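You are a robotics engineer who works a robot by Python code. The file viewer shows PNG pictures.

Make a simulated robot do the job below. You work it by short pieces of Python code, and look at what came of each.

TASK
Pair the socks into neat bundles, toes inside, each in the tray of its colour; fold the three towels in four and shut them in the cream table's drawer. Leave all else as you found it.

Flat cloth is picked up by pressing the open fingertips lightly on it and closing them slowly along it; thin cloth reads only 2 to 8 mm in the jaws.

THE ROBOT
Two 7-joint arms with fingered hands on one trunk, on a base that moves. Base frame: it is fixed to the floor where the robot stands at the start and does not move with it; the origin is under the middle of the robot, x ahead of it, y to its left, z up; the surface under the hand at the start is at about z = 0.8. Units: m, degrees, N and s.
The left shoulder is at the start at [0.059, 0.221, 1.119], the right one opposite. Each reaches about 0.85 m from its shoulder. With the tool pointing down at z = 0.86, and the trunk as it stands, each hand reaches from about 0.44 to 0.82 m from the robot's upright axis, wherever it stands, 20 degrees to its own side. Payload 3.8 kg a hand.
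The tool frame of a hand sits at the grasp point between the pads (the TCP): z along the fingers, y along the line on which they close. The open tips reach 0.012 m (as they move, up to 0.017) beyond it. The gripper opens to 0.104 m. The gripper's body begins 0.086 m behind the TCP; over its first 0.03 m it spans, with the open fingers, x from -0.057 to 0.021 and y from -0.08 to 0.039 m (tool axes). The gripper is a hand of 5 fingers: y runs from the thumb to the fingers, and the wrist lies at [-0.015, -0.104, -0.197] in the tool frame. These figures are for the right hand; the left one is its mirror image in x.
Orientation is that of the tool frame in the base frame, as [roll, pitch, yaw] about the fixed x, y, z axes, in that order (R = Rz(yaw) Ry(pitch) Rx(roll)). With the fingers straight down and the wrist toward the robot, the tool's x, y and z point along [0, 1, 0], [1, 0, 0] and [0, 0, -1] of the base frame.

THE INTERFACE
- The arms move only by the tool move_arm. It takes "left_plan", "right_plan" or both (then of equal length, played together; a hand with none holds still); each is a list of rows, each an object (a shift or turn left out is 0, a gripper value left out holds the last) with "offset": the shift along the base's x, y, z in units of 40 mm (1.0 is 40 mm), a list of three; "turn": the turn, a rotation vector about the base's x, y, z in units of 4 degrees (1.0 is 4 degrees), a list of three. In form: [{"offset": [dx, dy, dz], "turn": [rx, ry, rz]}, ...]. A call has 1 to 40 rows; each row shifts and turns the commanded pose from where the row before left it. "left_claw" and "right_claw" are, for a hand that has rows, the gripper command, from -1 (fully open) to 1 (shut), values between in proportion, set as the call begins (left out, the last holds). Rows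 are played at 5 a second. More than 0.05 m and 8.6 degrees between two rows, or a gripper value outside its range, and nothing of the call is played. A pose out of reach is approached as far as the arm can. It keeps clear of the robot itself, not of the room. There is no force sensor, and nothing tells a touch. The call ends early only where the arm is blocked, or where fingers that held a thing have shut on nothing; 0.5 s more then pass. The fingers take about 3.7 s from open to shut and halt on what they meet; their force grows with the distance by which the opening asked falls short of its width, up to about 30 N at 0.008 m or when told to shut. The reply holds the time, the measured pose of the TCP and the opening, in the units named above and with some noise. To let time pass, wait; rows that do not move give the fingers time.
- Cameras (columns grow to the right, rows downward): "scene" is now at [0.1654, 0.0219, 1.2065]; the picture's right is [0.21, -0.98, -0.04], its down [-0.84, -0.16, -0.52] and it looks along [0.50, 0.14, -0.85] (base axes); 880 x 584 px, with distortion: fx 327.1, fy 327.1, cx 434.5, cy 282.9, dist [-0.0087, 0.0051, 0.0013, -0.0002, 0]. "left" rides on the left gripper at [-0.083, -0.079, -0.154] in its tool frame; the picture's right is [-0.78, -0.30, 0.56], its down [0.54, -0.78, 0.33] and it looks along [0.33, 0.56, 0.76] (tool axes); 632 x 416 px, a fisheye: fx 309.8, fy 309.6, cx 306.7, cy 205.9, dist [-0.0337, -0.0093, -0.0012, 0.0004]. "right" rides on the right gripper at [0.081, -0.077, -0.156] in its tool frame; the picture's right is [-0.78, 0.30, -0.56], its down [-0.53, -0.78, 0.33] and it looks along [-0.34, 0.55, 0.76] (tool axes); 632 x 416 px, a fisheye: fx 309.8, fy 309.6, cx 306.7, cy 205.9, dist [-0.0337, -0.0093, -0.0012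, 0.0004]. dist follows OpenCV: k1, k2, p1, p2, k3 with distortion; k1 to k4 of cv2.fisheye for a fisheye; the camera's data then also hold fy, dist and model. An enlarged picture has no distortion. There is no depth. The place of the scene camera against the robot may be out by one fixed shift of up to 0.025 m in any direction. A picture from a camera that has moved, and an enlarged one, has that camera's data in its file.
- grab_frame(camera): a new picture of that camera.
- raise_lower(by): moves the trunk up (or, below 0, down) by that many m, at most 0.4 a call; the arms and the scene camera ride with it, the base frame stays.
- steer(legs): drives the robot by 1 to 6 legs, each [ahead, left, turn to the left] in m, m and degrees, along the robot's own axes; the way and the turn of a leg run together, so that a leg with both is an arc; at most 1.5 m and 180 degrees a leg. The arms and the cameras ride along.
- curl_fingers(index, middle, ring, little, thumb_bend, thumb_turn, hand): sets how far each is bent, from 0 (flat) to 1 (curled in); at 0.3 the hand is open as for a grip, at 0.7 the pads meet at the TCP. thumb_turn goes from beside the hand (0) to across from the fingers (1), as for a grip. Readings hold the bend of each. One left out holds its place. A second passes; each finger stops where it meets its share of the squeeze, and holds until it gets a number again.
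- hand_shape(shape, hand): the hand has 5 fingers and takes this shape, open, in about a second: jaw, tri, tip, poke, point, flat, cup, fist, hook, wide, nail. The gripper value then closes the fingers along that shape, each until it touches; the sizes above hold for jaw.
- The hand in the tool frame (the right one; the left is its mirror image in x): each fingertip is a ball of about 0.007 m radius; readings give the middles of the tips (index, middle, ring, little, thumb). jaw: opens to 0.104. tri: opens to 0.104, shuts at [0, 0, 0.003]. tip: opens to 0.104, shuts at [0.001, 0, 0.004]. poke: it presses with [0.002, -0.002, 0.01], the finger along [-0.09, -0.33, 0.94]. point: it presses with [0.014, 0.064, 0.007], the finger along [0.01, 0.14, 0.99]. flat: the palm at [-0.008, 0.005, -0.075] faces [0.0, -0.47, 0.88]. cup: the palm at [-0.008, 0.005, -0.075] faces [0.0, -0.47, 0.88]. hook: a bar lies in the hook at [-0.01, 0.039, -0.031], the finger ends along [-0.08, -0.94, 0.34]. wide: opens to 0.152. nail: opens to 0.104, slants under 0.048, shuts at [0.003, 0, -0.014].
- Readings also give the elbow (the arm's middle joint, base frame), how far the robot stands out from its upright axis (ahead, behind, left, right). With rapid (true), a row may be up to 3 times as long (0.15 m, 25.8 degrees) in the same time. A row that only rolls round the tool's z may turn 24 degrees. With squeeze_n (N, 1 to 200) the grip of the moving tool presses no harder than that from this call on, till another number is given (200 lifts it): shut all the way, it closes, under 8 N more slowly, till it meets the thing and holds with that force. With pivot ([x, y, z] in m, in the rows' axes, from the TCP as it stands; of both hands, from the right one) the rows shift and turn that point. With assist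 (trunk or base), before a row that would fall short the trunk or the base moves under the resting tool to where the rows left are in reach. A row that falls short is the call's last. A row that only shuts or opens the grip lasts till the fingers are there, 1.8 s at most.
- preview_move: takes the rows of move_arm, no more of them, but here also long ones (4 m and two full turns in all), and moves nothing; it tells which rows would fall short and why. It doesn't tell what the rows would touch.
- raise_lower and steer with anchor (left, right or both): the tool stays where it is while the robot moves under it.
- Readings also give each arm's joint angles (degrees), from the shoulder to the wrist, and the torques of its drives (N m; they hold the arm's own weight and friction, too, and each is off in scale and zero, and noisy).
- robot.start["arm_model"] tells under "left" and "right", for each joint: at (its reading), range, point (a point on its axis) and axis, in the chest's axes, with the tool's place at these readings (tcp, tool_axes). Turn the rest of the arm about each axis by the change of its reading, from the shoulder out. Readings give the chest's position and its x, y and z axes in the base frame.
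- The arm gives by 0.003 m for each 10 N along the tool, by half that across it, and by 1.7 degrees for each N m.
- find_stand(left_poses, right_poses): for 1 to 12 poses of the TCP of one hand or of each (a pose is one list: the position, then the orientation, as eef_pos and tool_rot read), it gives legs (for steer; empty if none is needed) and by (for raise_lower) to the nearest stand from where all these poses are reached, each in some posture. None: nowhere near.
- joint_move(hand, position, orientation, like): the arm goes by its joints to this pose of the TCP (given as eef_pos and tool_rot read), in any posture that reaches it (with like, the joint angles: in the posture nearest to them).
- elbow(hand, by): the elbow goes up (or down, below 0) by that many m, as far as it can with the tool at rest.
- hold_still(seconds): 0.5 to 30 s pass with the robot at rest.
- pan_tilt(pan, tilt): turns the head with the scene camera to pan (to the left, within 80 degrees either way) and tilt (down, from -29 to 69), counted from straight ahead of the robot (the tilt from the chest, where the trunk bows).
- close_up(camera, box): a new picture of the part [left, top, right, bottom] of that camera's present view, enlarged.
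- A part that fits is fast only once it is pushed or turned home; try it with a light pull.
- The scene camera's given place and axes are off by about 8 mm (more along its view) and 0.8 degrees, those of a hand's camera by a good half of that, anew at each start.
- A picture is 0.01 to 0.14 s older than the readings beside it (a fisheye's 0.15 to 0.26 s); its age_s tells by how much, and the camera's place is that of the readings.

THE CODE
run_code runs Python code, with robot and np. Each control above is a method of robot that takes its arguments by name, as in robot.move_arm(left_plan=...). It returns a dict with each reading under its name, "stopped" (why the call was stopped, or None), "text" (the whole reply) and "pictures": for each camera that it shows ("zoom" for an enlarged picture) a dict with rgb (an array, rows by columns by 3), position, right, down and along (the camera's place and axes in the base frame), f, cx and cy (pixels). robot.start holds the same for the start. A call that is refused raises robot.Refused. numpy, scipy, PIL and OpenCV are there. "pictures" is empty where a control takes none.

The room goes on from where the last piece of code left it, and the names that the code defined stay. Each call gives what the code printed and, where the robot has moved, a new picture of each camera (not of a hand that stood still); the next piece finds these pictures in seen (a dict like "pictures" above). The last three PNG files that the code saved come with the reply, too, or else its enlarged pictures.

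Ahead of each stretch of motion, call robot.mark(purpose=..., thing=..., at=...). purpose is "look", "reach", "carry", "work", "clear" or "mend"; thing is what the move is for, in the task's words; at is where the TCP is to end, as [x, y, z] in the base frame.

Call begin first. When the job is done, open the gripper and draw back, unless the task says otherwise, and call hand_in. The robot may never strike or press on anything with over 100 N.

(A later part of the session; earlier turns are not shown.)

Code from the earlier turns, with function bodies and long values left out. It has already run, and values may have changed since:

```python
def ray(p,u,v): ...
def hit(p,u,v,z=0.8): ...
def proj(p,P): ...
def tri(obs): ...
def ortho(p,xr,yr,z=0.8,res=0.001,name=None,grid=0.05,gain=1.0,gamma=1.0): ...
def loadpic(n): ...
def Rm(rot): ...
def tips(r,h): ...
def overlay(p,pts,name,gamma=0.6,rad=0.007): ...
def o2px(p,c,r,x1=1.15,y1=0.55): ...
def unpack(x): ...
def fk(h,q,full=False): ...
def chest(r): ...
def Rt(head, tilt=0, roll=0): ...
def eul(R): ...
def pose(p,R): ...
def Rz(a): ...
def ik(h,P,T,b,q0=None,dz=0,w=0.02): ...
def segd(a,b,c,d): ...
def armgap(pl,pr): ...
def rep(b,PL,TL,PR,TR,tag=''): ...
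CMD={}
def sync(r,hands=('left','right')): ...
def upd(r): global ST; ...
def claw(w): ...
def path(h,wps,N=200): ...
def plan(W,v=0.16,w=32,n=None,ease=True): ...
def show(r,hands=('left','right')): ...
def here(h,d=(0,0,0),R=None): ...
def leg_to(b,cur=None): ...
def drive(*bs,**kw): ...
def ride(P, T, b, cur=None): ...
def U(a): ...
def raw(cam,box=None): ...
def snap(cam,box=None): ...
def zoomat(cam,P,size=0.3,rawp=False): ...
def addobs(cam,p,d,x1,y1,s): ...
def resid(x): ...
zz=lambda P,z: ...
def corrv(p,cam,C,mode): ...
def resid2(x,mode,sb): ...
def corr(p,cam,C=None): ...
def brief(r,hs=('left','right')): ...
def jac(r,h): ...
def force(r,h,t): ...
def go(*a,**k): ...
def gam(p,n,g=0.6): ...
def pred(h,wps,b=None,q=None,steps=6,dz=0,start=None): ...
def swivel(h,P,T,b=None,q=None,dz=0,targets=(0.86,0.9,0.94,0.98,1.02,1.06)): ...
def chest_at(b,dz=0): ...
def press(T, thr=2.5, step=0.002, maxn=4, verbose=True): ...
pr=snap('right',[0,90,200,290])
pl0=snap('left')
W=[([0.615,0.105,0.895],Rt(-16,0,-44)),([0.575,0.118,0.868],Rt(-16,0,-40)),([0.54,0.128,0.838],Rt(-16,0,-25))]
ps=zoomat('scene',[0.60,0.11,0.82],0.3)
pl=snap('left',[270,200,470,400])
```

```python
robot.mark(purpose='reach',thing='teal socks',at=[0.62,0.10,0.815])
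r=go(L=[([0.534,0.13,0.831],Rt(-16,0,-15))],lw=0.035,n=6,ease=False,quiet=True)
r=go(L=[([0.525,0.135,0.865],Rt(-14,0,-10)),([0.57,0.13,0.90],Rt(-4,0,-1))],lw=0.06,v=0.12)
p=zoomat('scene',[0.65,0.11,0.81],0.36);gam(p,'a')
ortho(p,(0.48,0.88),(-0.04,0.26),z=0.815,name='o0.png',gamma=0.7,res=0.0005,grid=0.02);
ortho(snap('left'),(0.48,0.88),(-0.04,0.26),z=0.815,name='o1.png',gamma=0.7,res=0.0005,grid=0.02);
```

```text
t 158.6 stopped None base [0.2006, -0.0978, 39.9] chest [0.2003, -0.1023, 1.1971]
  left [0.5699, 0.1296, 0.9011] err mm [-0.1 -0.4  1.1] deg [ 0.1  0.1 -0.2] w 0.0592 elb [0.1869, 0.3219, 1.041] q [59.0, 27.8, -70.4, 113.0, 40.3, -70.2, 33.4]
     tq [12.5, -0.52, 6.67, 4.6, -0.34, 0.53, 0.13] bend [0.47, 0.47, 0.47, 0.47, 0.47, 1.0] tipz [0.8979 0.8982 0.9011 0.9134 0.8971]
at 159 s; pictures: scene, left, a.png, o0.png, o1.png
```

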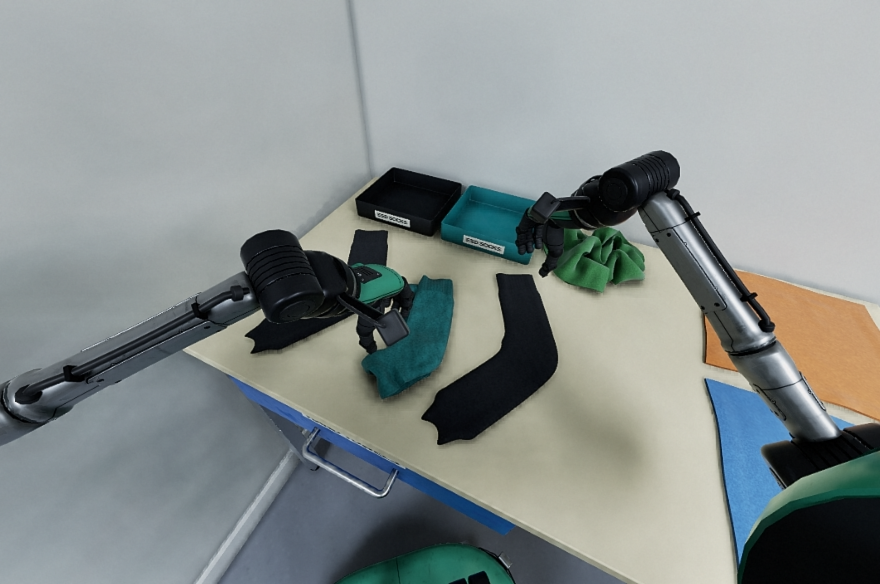

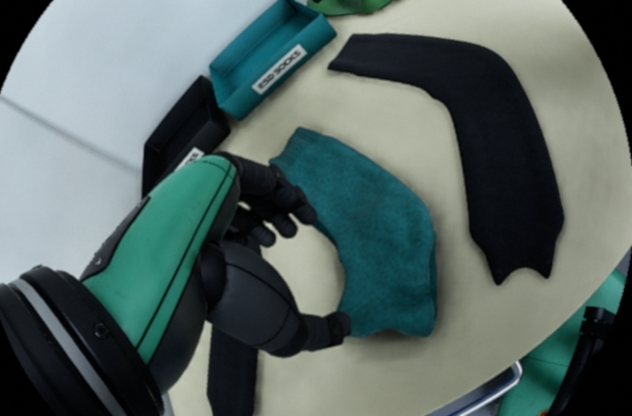

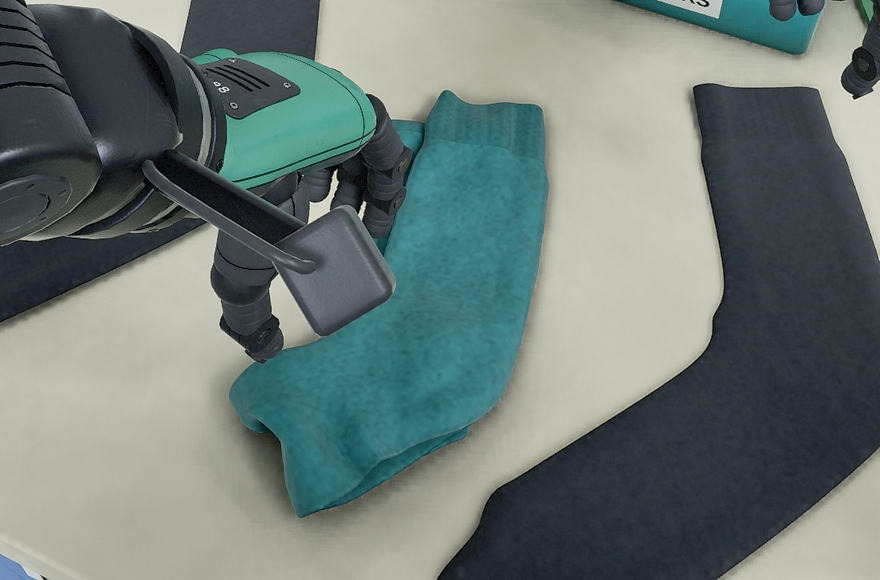

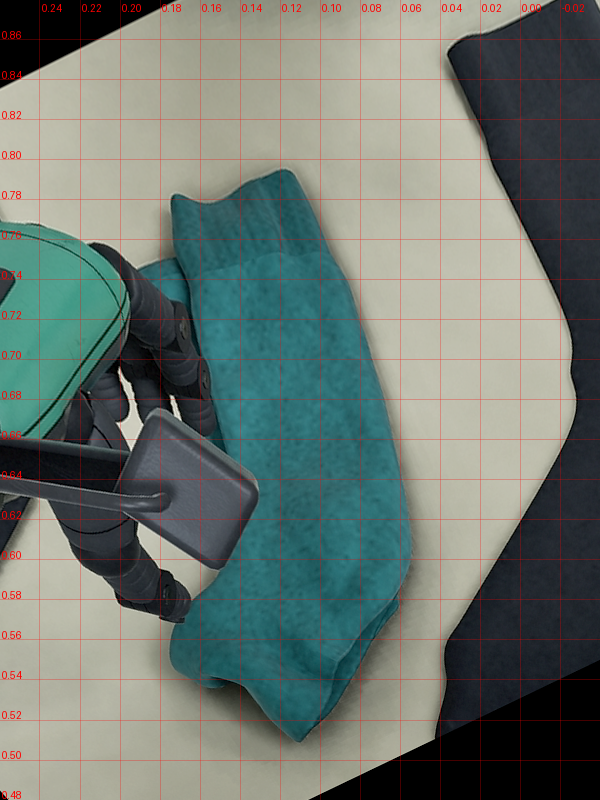

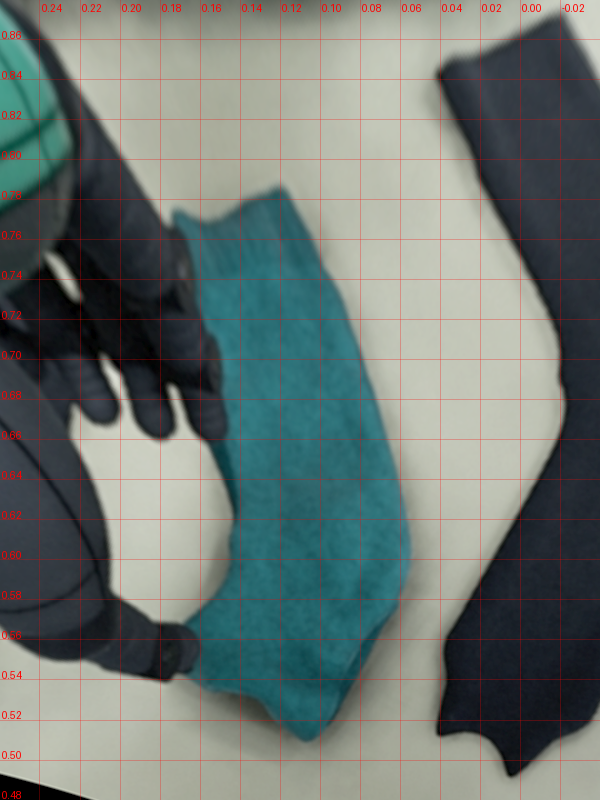

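```python
P=np.array([0.611,0.097,0]);RL=Rt(-6,0,-1)
r=go(L=[([0.605,0.102,0.865],RL),(zz(P,0.838),RL)],v=0.12,quiet=True)
r=press({'left':(zz(P,0.815),RL)},thr=3.5)
robot.mark(purpose='work',thing='teal socks',at=[0.60,0.10,0.845])
r=go(L=[here('left')],lw=0,n=12,ease=False,quiet=True);brief(r,['left'])
gam(snap('left',[250,180,480,400]),'c')
W=[([0.645,0.098,0.862],Rt(-3,0,-8)),([0.705,0.108,0.897],Rt(2,0,-25)),([0.68,0.105,0.895],Rt(5,0,-42))];pred('left',W)
r=go(L=W,v=0.09)
ps=zoomat('scene',[0.68,0.10,0.86],0.3);pl=snap('left',[250,180,480,400])
gam(ps,'a');gam(pl,'b')
```

```text
press {'left': (0.815, 2.1, 1.4)}
  press {'left': (0.813, 3.7, 2.6)}
l cmdz 0.8130 z 0.8166 rot [ 0.1  0.1 -0.2] w 0.0 tq [10.4, -1.76, 4.36, 3.76, 0.09, 0.22, 0.1] tipz [0.0041, 0.0042, 0.0008, -0.0122, 0.0031]
left [0.645 0.098 0.862] err 0.0 q [ 56.  16. -73.  97.  28. -59.  35.] elbow [0.228 0.278 1.016] minz 1.010
left [0.705 0.108 0.897] err 0.0 q [ 52.  12. -70.  93.   9. -48.  44.] elbow [0.232 0.26  1.001] minz 1.001
left [0.68  0.105 0.895] err 0.0 q [ 34.  16. -64. 101. -25. -36.  59.] elbow [0.168 0.23  0.947] minz 0.947
t 170.1 stopped None base [0.2006, -0.0978, 39.9] chest [0.2, -0.1024, 1.1976]
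  left [0.6788, 0.1043, 0.8956] err mm [-1.2 -0.7  0.6] deg [ 0.1 -0.1 -0.1] w 0.0 elb [0.168, 0.235, 0.951] q [35.3, 16.6, -65.8, 101.1, -25.6, -36.9, 60.5]
     tq [11.26, -4.19, 4.65, 6.79, -0.41, 0.41, 0.06] bend [0.68, 0.7, 0.71, 0.72, 0.63, 1.0] tipz [0.8943 0.8932 0.8953 0.9059 0.8819]
at 170 s; pictures: scene, left, c.png, a.png, b.png
```

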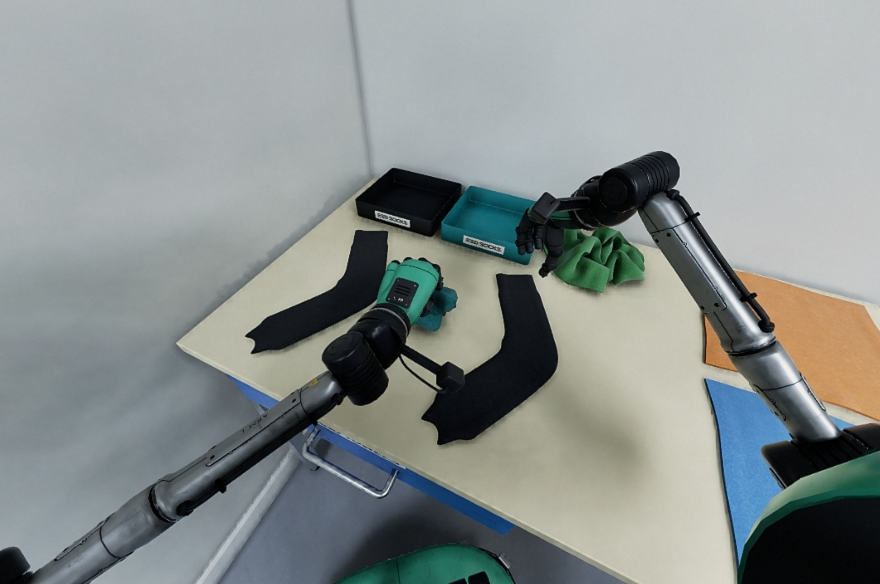

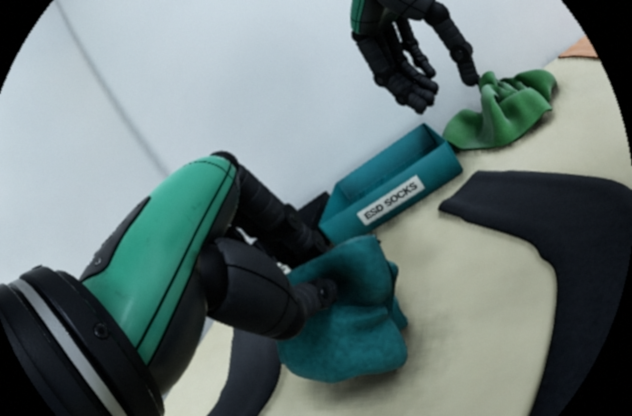

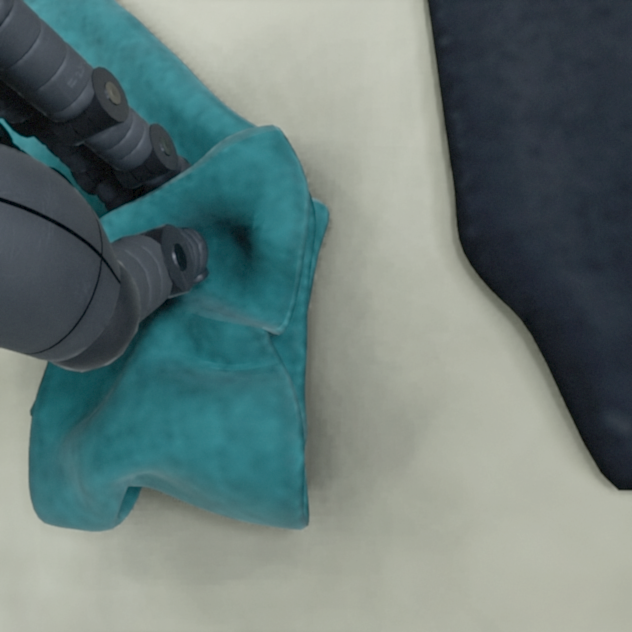

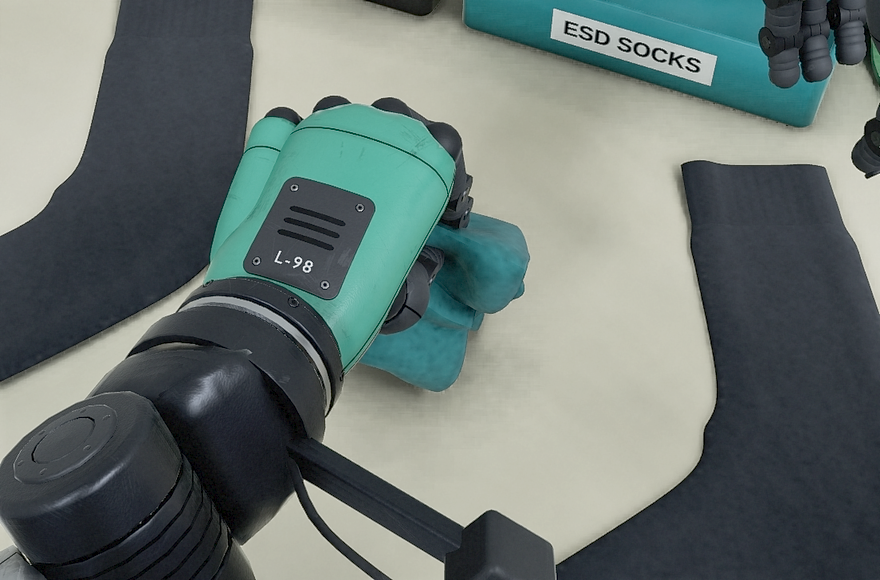

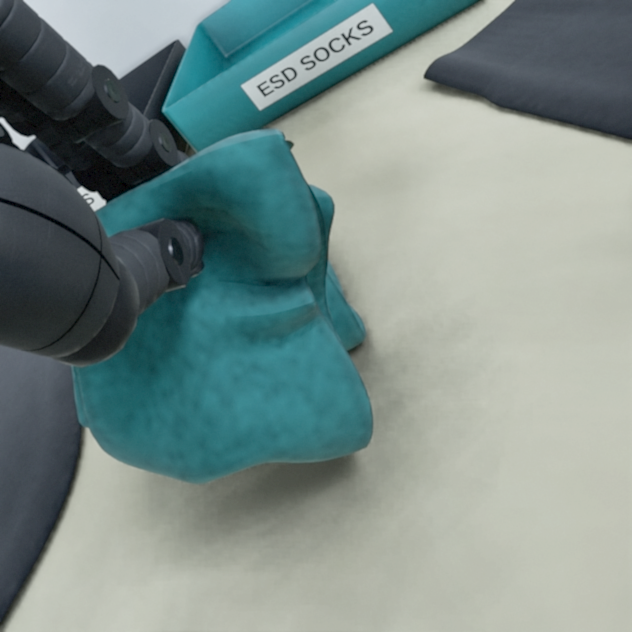

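```python
print(tri([(ps,452,388),(pl,365,448)]))
gam(snap('right',[0,120,180,300]),'a');gam(snap('right'),'b')
```

```text
(array([0.6646, 0.0906, 0.8073]), [0.005070526619594169, 0.005070526619593952])
at 171 s; pictures: a.png, b.png
```

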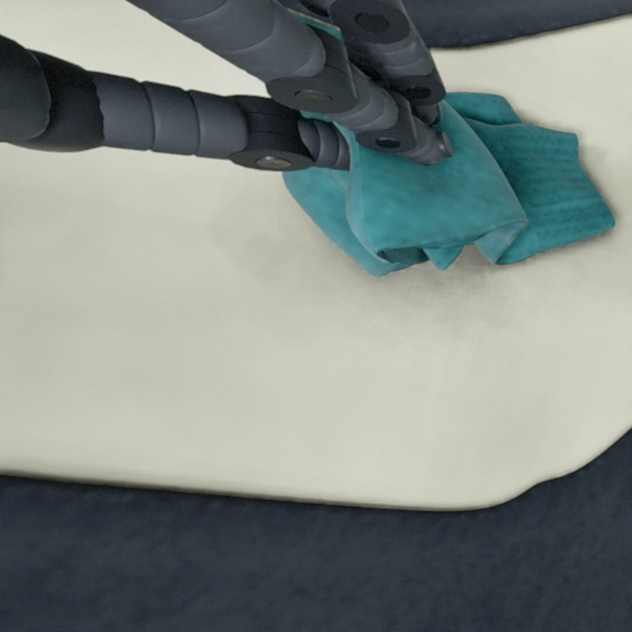

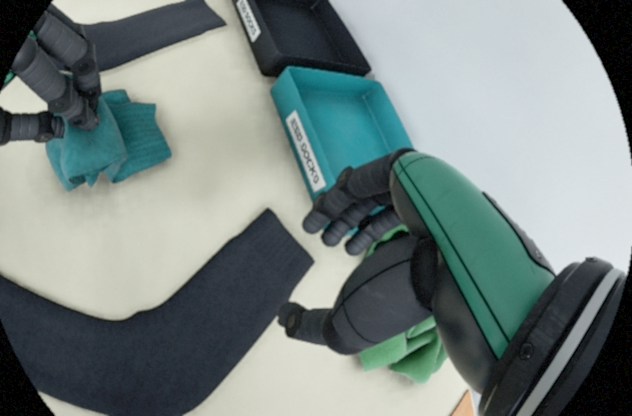

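```python
pr=snap('right',[0,120,180,300])
print(tri([(ps,452,388),(pr,380,275)]),tri([(pl,365,448),(pr,380,275)]))
print(tri([(pr,441,268),(ps,483,318)]),tri([(pr,441,268),(pl,364,345)]),tri([(pr,497,262),(pl,364,345)]))
gam(snap('right',[50,140,140,210]),'a');gam(snap('scene',[410,280,470,340]),'b')
```

```text
(array([0.6656, 0.0886, 0.8148]), [0.002262108342845487, 0.0022621083428455506]) (array([0.6647, 0.0964, 0.8008]), [0.0006222189928044321, 0.0006222189928043406])
(array([0.6884, 0.0816, 0.8408]), [0.0011691559986162804, 0.0011691559986161397]) (array([0.688 , 0.0885, 0.8147]), [0.0028579798004118853, 0.0028579798004120254]) (array([0.7125, 0.0993, 0.7913]), [0.0024674000857885458, 0.0024674000857885835])
at 171 s; pictures: a.png, b.png
```

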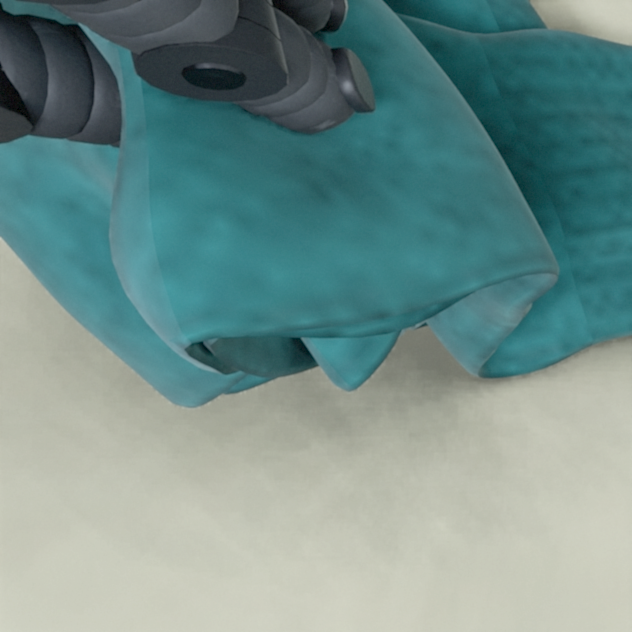

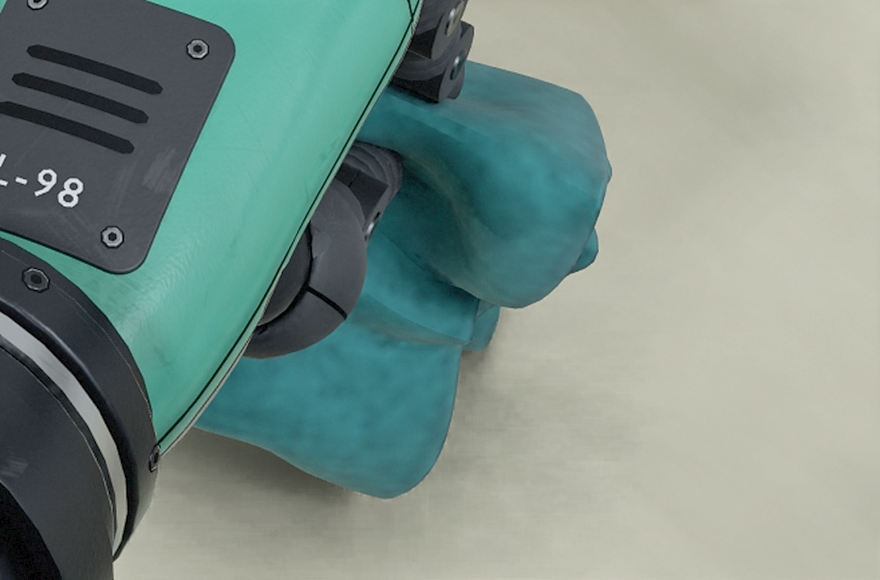

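```python
W=[([0.65,0.102,0.882],Rt(6,0,-44)),([0.615,0.098,0.865],Rt(6,0,-40)),([0.59,0.095,0.847],Rt(6,0,-28))];pred('left',W)
r=go(L=W,v=0.06)
gam(snap('left',[250,180,480,400]),'c')
r=go(L=[([0.584,0.094,0.843],Rt(6,0,-18))],lw=0.045,n=7,ease=False,quiet=True)
robot.mark(purpose='clear',thing='teal socks',at=[0.50,0.30,0.98])
W=[([0.565,0.10,0.885],Rt(6,0,-14)),([0.53,0.20,0.96],Rt(10,0,-15)),([0.49,0.33,1.02],Rt(18,0,-22))];pred('left',W)
r=go(L=W,v=0.17)
p=zoomat('scene',[0.66,0.11,0.81],0.3);gam(p,'a')
ortho(p,(0.52,0.82),(-0.02,0.24),z=0.82,name='o0.png',gamma=0.7,res=0.0004,grid=0.02);
```

```text
left [0.65  0.102 0.882] err 0.0 q [ 28.  19. -64. 105. -35. -36.  64.] elbow [0.136 0.226 0.937] minz 0.937
left [0.615 0.098 0.865] err 0.0 q [ 26.  24. -66. 110. -32. -39.  63.] elbow [0.112 0.235 0.939] minz 0.937
left [0.59  0.095 0.847] err 0.0 q [ 31.  26. -69. 114. -14. -50.  54.] elbow [0.119 0.254 0.951] minz 0.941
t 173.4 stopped None base [0.2006, -0.0978, 39.9] chest [0.1999, -0.1024, 1.1976]
  left [0.5899, 0.0943, 0.8481] err mm [-0.1 -0.7  1.1] deg [-0.1 -0.1 -0.1] w 0.0 elb [0.1191, 0.2538, 0.951] q [30.9, 26.0, -69.0, 114.6, -14.1, -50.0, 53.7]
     tq [8.22, -2.2, 4.21, 6.45, -0.56, 0.53, 0.14] bend [0.69, 0.7, 0.71, 0.72, 0.63, 1.0] tipz [0.8464 0.8445 0.8475 0.8596 0.8372]
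left [0.565 0.1   0.885] err 0.0 q [ 39.  26. -66. 121.   9. -69.  44.] elbow [0.148 0.275 0.973] minz 0.962
left [0.53 0.2  0.96] err 0.0 q [ 43.  41. -53. 131.  26. -71.  41.] elbow [0.098 0.328 1.019] minz 0.979
left [0.49 0.33 1.02] err 0.0 q [ 40.  62. -37. 132.  39. -57.  40.] elbow [0.01  0.352 1.082] minz 1.028
t 178.5 stopped None base [0.2006, -0.0978, 39.9] chest [0.1999, -0.1024, 1.198]
  left [0.4896, 0.3295, 1.0208] err mm [-0.4 -0.5  0.8] deg [ 0.2  0.3 -0.1] w 0.0456 elb [0.0109, 0.351, 1.0799] q [39.8, 61.2, -36.2, 131.8, 38.8, -58.0, 39.1]
     tq [9.69, 4.81, 6.47, 2.97, -0.51, 0.59, 0.12] bend [0.53, 0.53, 0.53, 0.53, 0.52, 1.0] tipz [1.028  1.0283 1.0321 1.0438 1.0066]
at 179 s; pictures: scene, left, c.png, a.png, o0.png
```

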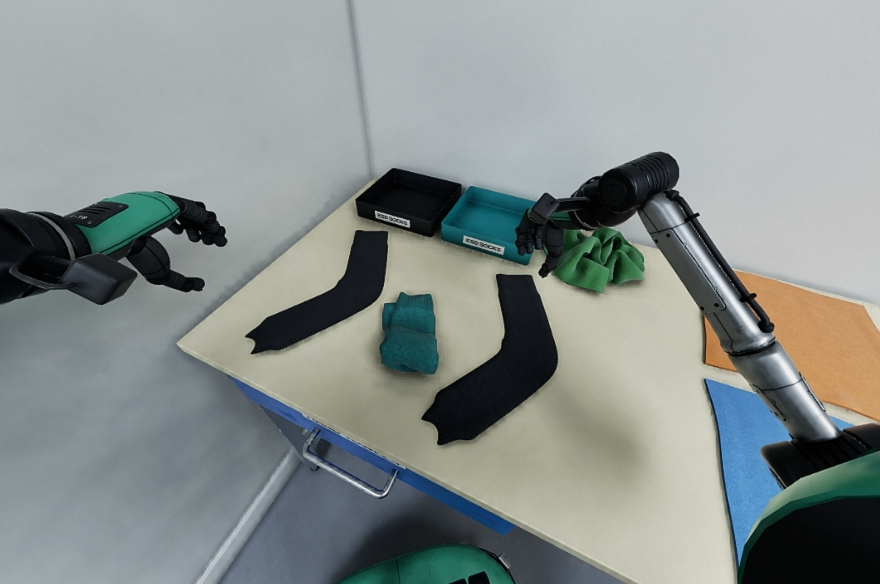

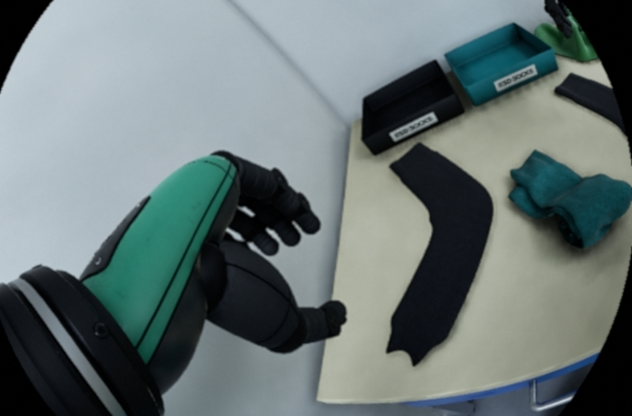

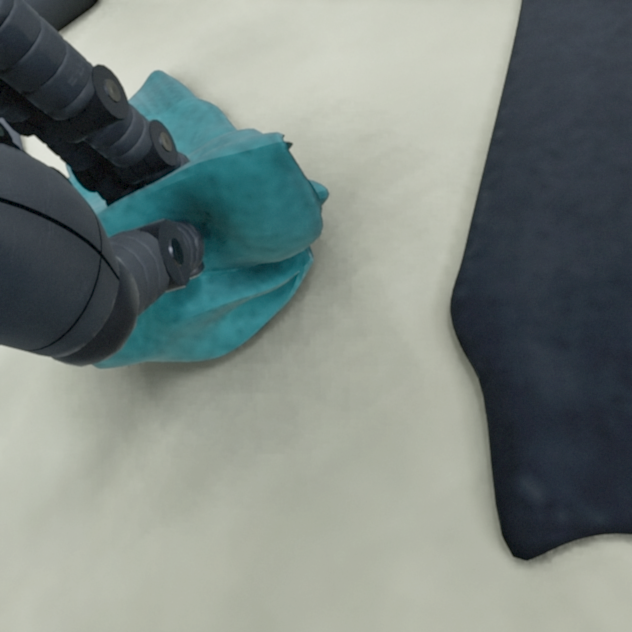

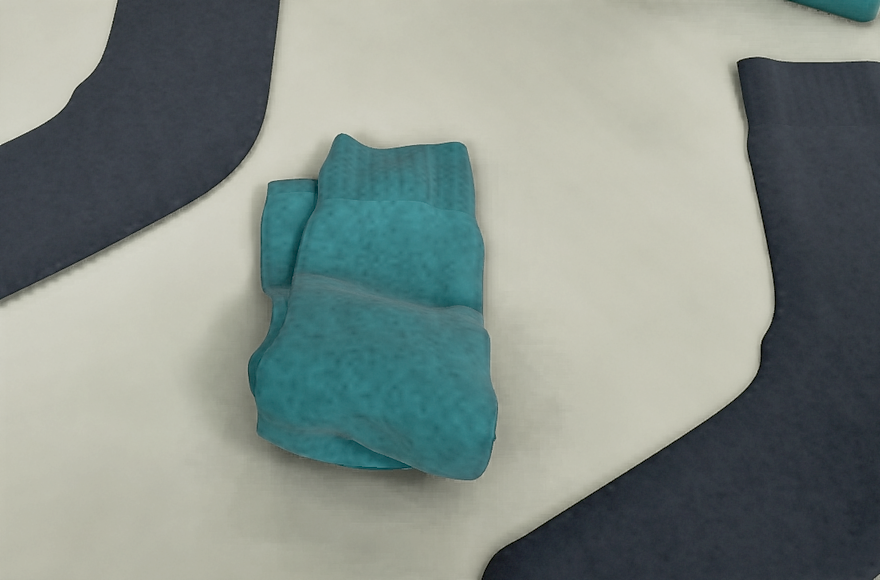

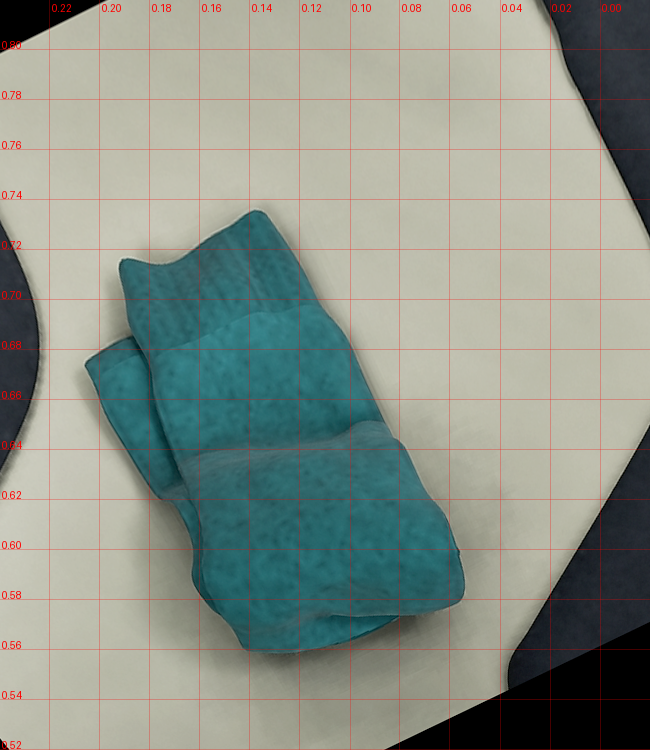

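```python
pl=snap('left',[495,135,632,272]);gam(pl,'a');gam(snap('right',[0,90,150,240]),'b')
ortho(pl,(0.52,0.82),(-0.02,0.24),z=0.82,name='o1.png',gamma=0.7,res=0.0004,grid=0.02);
```

```text
at 179 s; pictures: a.png, b.png, o1.png
```

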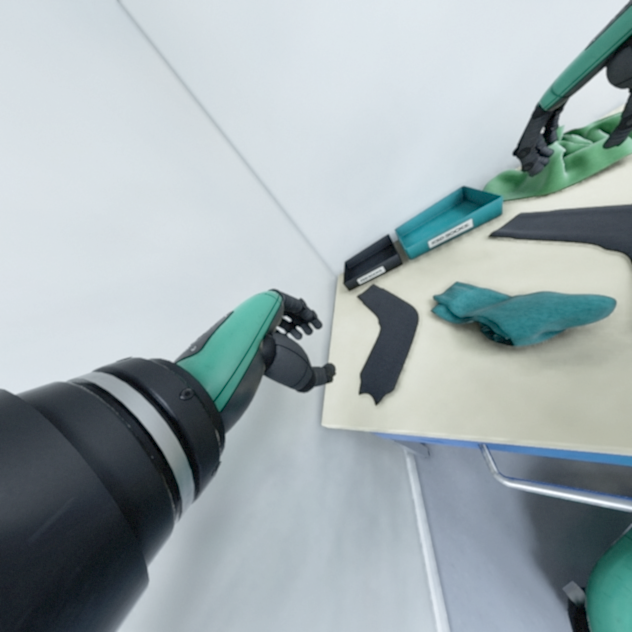

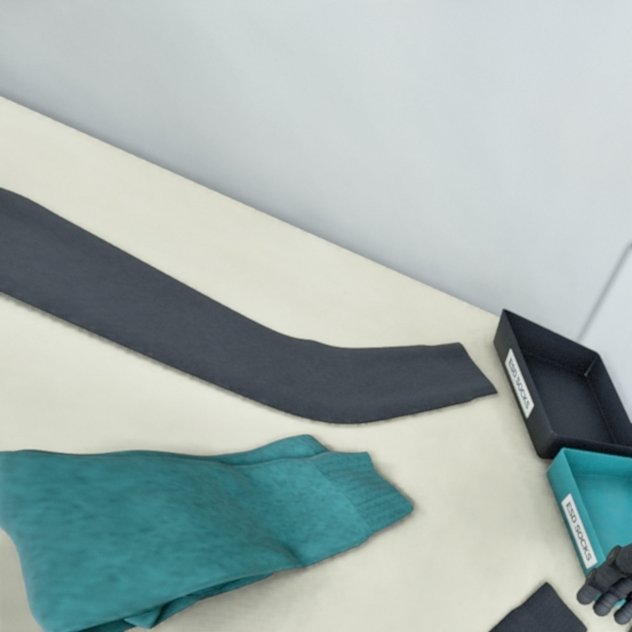

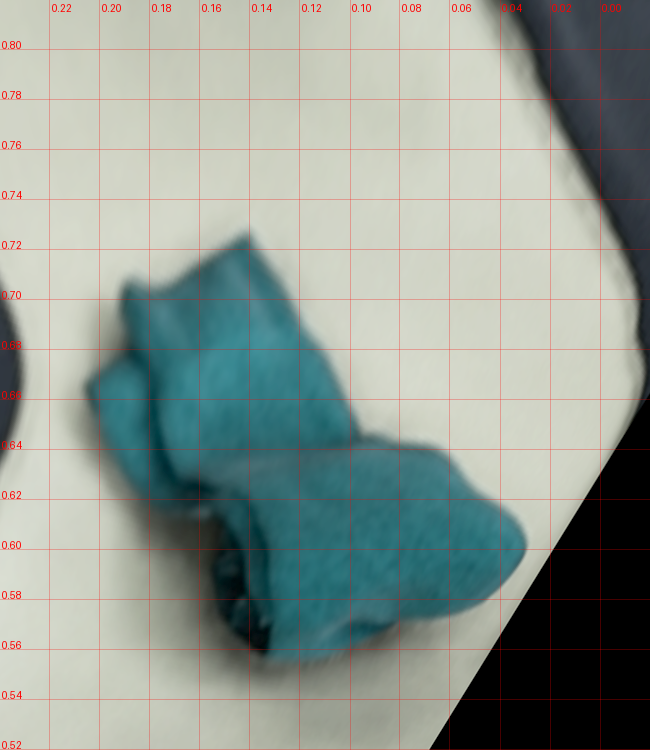

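```python
P=np.array([0.594,0.113,0]);RR=Rt(17,0,-1)
robot.mark(purpose='reach',thing='teal sock bundle',at=[0.594,0.113,0.824])
W=[([0.68,0.07,0.92],Rt(25)),([0.60,0.11,0.89],RR),(zz(P,0.824),RR)];q=pred('right',W)
pred('right',[([0.62,0.11,0.93],Rt(15,0,-5)),([0.86,0.08,0.92],Rt(10,0,-8)),([0.93,0.075,0.88],Rt(10,0,-10)),([1.0,0.072,0.865],Rt(10,0,-14)),([1.01,0.072,0.835],Rt(10,0,-14))],q=q,start=W[-1])
r=go(R=W,rw=0.1,v=0.12)
gam(zoomat('right',CMD['right'][0],0.18),'a')
robot.mark(purpose='carry',thing='teal sock bundle',at=[1.005,0.072,0.835])
r=go(R=[here('right')],rw=0.03,n=13,ease=False,quiet=True);brief(r,['right'])
gam(zoomat('right',CMD['right'][0],0.18),'b');gam(snap('left',[480,120,632,290]),'c')
```

```text
right [0.68 0.07 0.92] err 0.0 q [  24.   26.  -24.  123.    7. -101.   44.] elbow [ 0.532 -0.264  0.948] minz 0.948
right [0.6  0.11 0.89] err 0.0 q [  23.   16.  -39.  122.  -10. -107.   58.] elbow [ 0.497 -0.226  0.929] minz 0.929
right [0.594 0.113 0.824] err 0.0 q [ 18.  18. -42. 116. -13. -97.  63.] elbow [ 0.481 -0.247  0.922] minz 0.922
right [0.62 0.11 0.93] err 0.0 q [  27.   16.  -38.  124.  -12. -111.   56.] elbow [ 0.511 -0.212  0.938] minz 0.923
right [0.86 0.08 0.92] err 0.0 q [ 39.  25. -21.  93.   1. -85.  46.] elbow [ 0.576 -0.222  0.984] minz 0.943
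right [0.93  0.075 0.88 ] err 0.0 q [ 43.  24. -21.  75.   1. -69.  44.] elbow [ 0.587 -0.21   0.997] minz 0.986
right [1.    0.072 0.865] err 0.0 q [ 52.  22. -22.  53.  -1. -54.  42.] elbow [ 0.605 -0.182  1.027] minz 1.001
right [1.01  0.072 0.835] err 0.0 q [ 55.  20. -23.  44.  -2. -47.  44.] elbow [ 0.606 -0.168  1.034] minz 1.028
t 182.2 stopped None base [0.2006, -0.0978, 39.9] chest [0.1998, -0.1023, 1.1977]
  right [0.5941, 0.113, 0.8254] err mm [0.1 0.  1.4] deg [-0.1 -0.1 -0.1] w 0.097 elb [0.486, -0.247, 0.9228] q [18.5, 18.6, -42.5, 116.4, -12.4, -97.7, 63.9]
     tq [9.88, -0.88, 3.03, 7.91, -0.9, 0.27, -0.11] bend [0.32, 0.31, 0.32, 0.32, 0.34, 0.98] tipz [0.8238 0.8227 0.8264 0.8447 0.8224]
r cmdz 0.8240 z 0.8258 rot [ 0.  -0.1 -0.1] w 0.0121 tq [9.9, -1.06, 2.83, 7.67, -0.76, 0.14, -0.15] tipz [0.0043, 0.0032, 0.0012, -0.0119, 0.003]
at 187 s; pictures: scene, right, a.png, b.png, c.png
```

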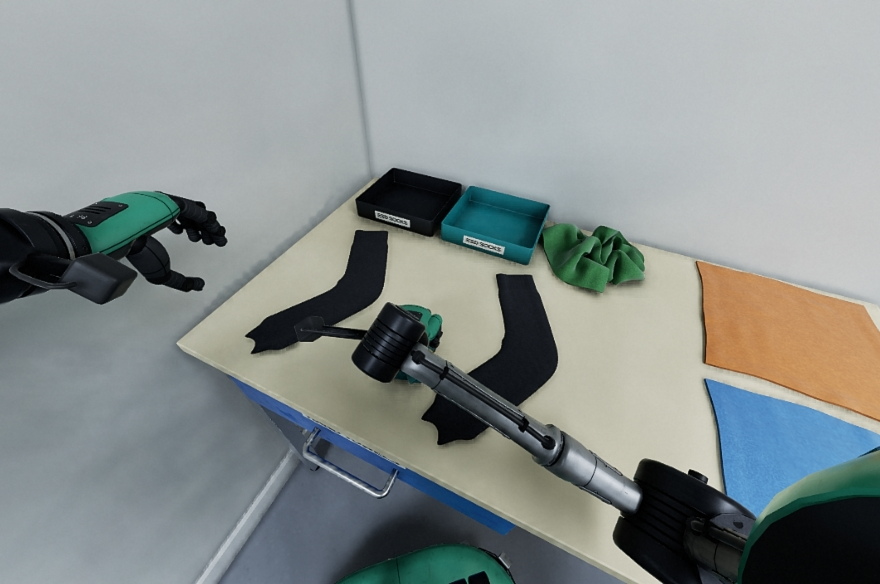

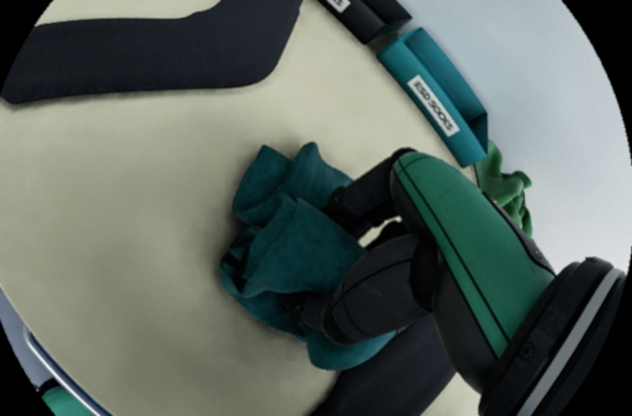

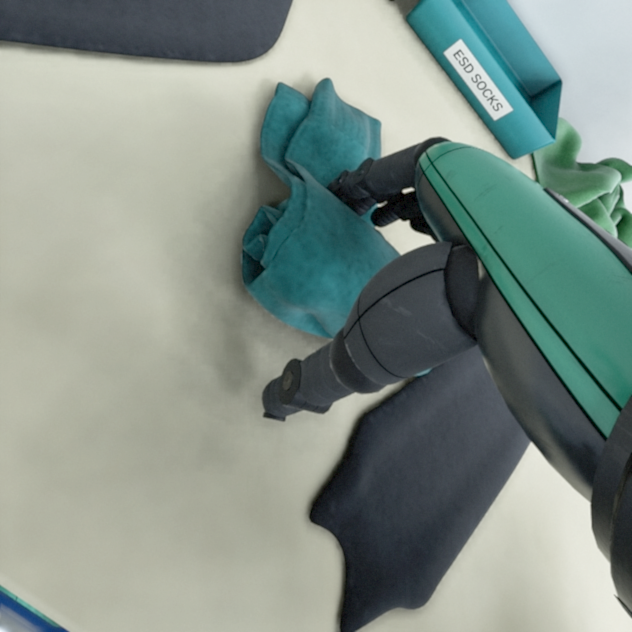

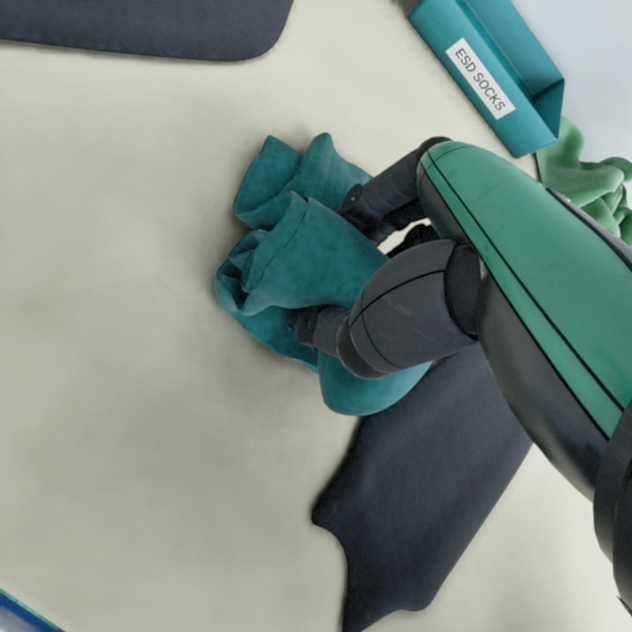

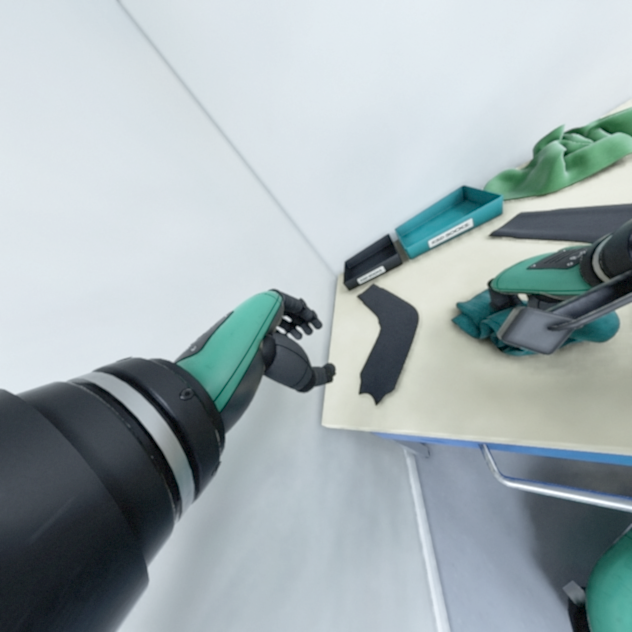

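```python
r=go(R=[([0.605,0.113,0.88],Rt(16,0,-1)),([0.72,0.10,0.925],Rt(12,0,-2)),([0.85,0.08,0.905],Rt(8,0,-3))],v=0.14)
ps=zoomat('scene',[0.86,0.08,0.87],0.28);gam(ps,'a');gam(zoomat('right',CMD['right'][0],0.2),'b');gam(snap('left',[500,0,632,140]),'c')
```

```text
t 190.0 stopped None base [0.2006, -0.0978, 39.9] chest [0.1998, -0.1024, 1.1982]
  right [0.8497, 0.0791, 0.9069] err mm [-0.3 -0.9  1.9] deg [-0.   0.1 -0. ] w 0.0121 elb [0.5738, -0.2122, 0.9837] q [39.2, 22.8, -20.0, 90.5, 2.3, -88.3, 46.2]
     tq [15.7, 3.08, 3.74, 8.02, -0.87, 0.47, -0.09] bend [0.67, 0.68, 0.71, 0.71, 0.61, 1.0] tipz [0.9031 0.9042 0.9059 0.919  0.9034]
at 190 s; pictures: scene, right, a.png, b.png, c.png
```

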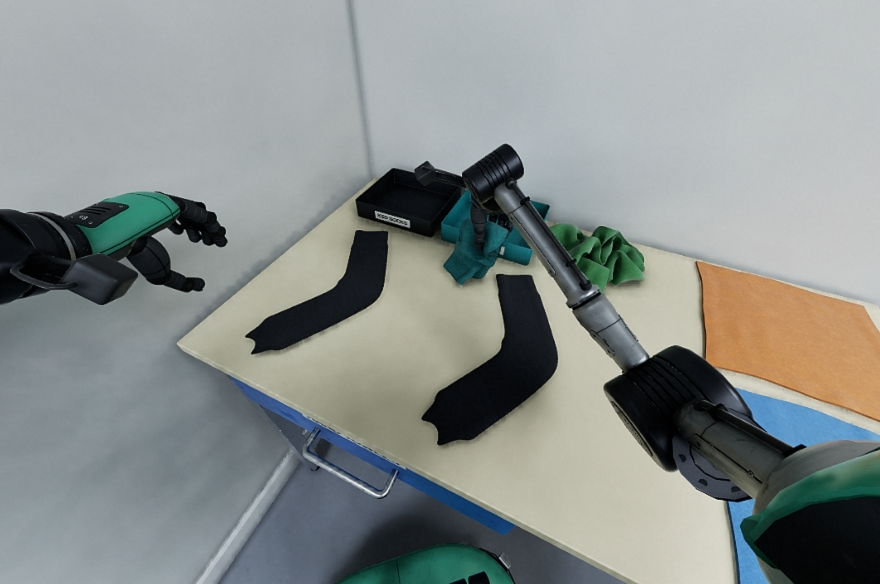

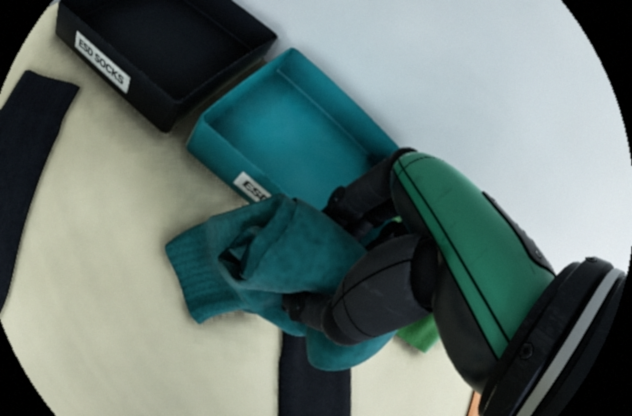

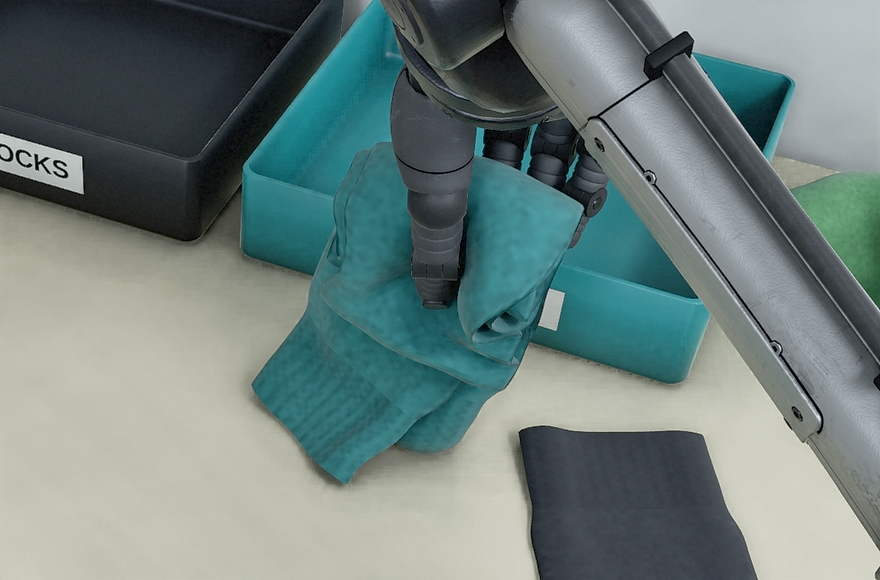

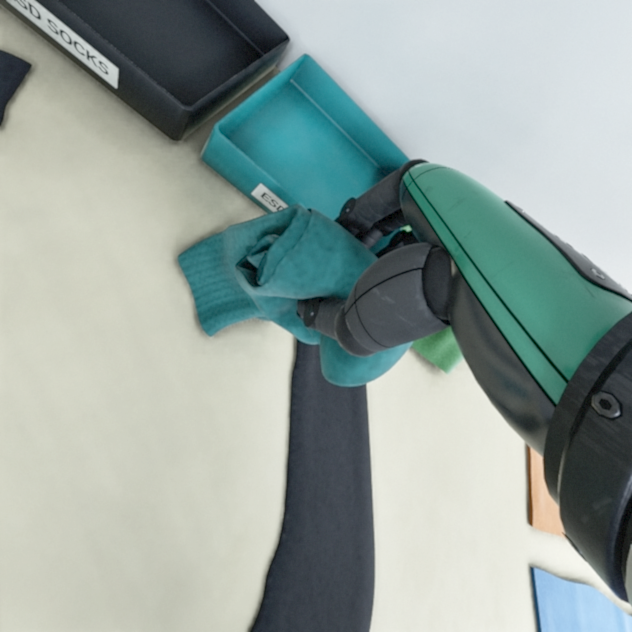

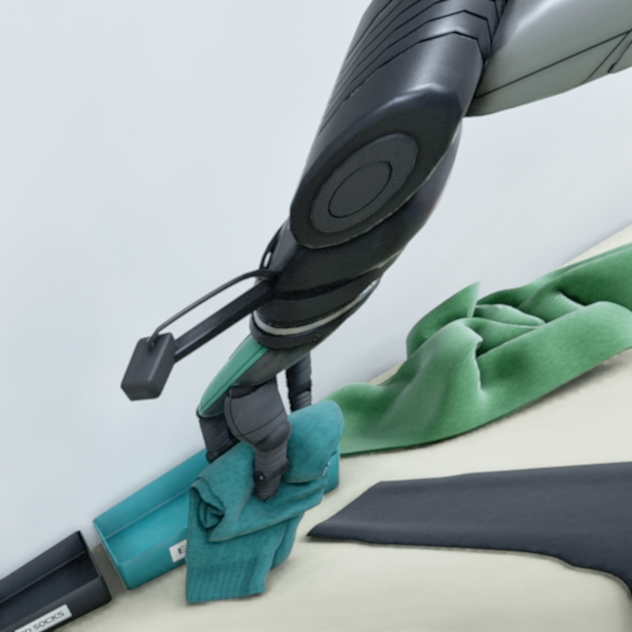

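```python
W=[([0.90,0.068,0.955],Rt(8,0,-3)),([0.975,0.055,0.945],Rt(8,0,-3)),([0.995,0.062,0.91],Rt(8,0,-7)),([1.02,0.075,0.872],Rt(8,0,-13)),([1.032,0.082,0.845],Rt(8,0,-16))];pred('right',W)
go(R=W,v=0.09,dry=True)
r=go(R=W[:3],v=0.1)
ps=zoomat('scene',[0.99,0.08,0.85],0.28);gam(ps,'a');gam(zoomat('right',CMD['right'][0],0.2),'b')
```

```text
right [0.9   0.068 0.955] err 0.0 q [ 48.  24. -18.  83.   6. -88.  40.] elbow [ 0.6   -0.199  1.016] minz 0.988
right [0.975 0.055 0.945] err 0.0 q [ 58.  24. -17.  61.   8. -76.  34.] elbow [ 0.62  -0.181  1.052] minz 1.020
right [0.995 0.062 0.91 ] err 0.0 q [ 57.  23. -19.  55.   4. -66.  36.] elbow [ 0.617 -0.175  1.048] minz 1.048
right [1.02  0.075 0.872] err 0.0 q [ 59.  19. -21.  42.  -2. -51.  42.] elbow [ 0.614 -0.157  1.053] minz 1.048
right [1.032 0.082 0.845] err 0.0 q [ 63.  16. -24.  28.  -7. -40.  47.] elbow [ 0.613 -0.136  1.067] minz 1.054
17 rows; every row is in reach
right fingertips at the last pose, as now bent (base frame): [[1.042, 0.089, 0.846], [1.043, 0.072, 0.846], [1.04, 0.055, 0.847], [1.039, 0.04, 0.86], [1.013, 0.079, 0.838]]
t 193.1 stopped None base [0.2006, -0.0978, 39.9] chest [0.2, -0.1023, 1.1977]
  right [0.9951, 0.0624, 0.9115] err mm [0.1 0.4 1.5] deg [-0.   0.1  0. ] w 0.0121 elb [0.6171, -0.1751, 1.048] q [57.3, 22.6, -18.8, 54.9, 4.5, -66.1, 36.1]
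     tq [18.82, 3.65, 3.04, 8.48, -0.69, 0.48, -0.11] bend [0.67, 0.68, 0.71, 0.71, 0.61, 1.0] tipz [0.9084 0.9094 0.9108 0.9239 0.9065]
at 193 s; pictures: scene, right, a.png, b.png
```

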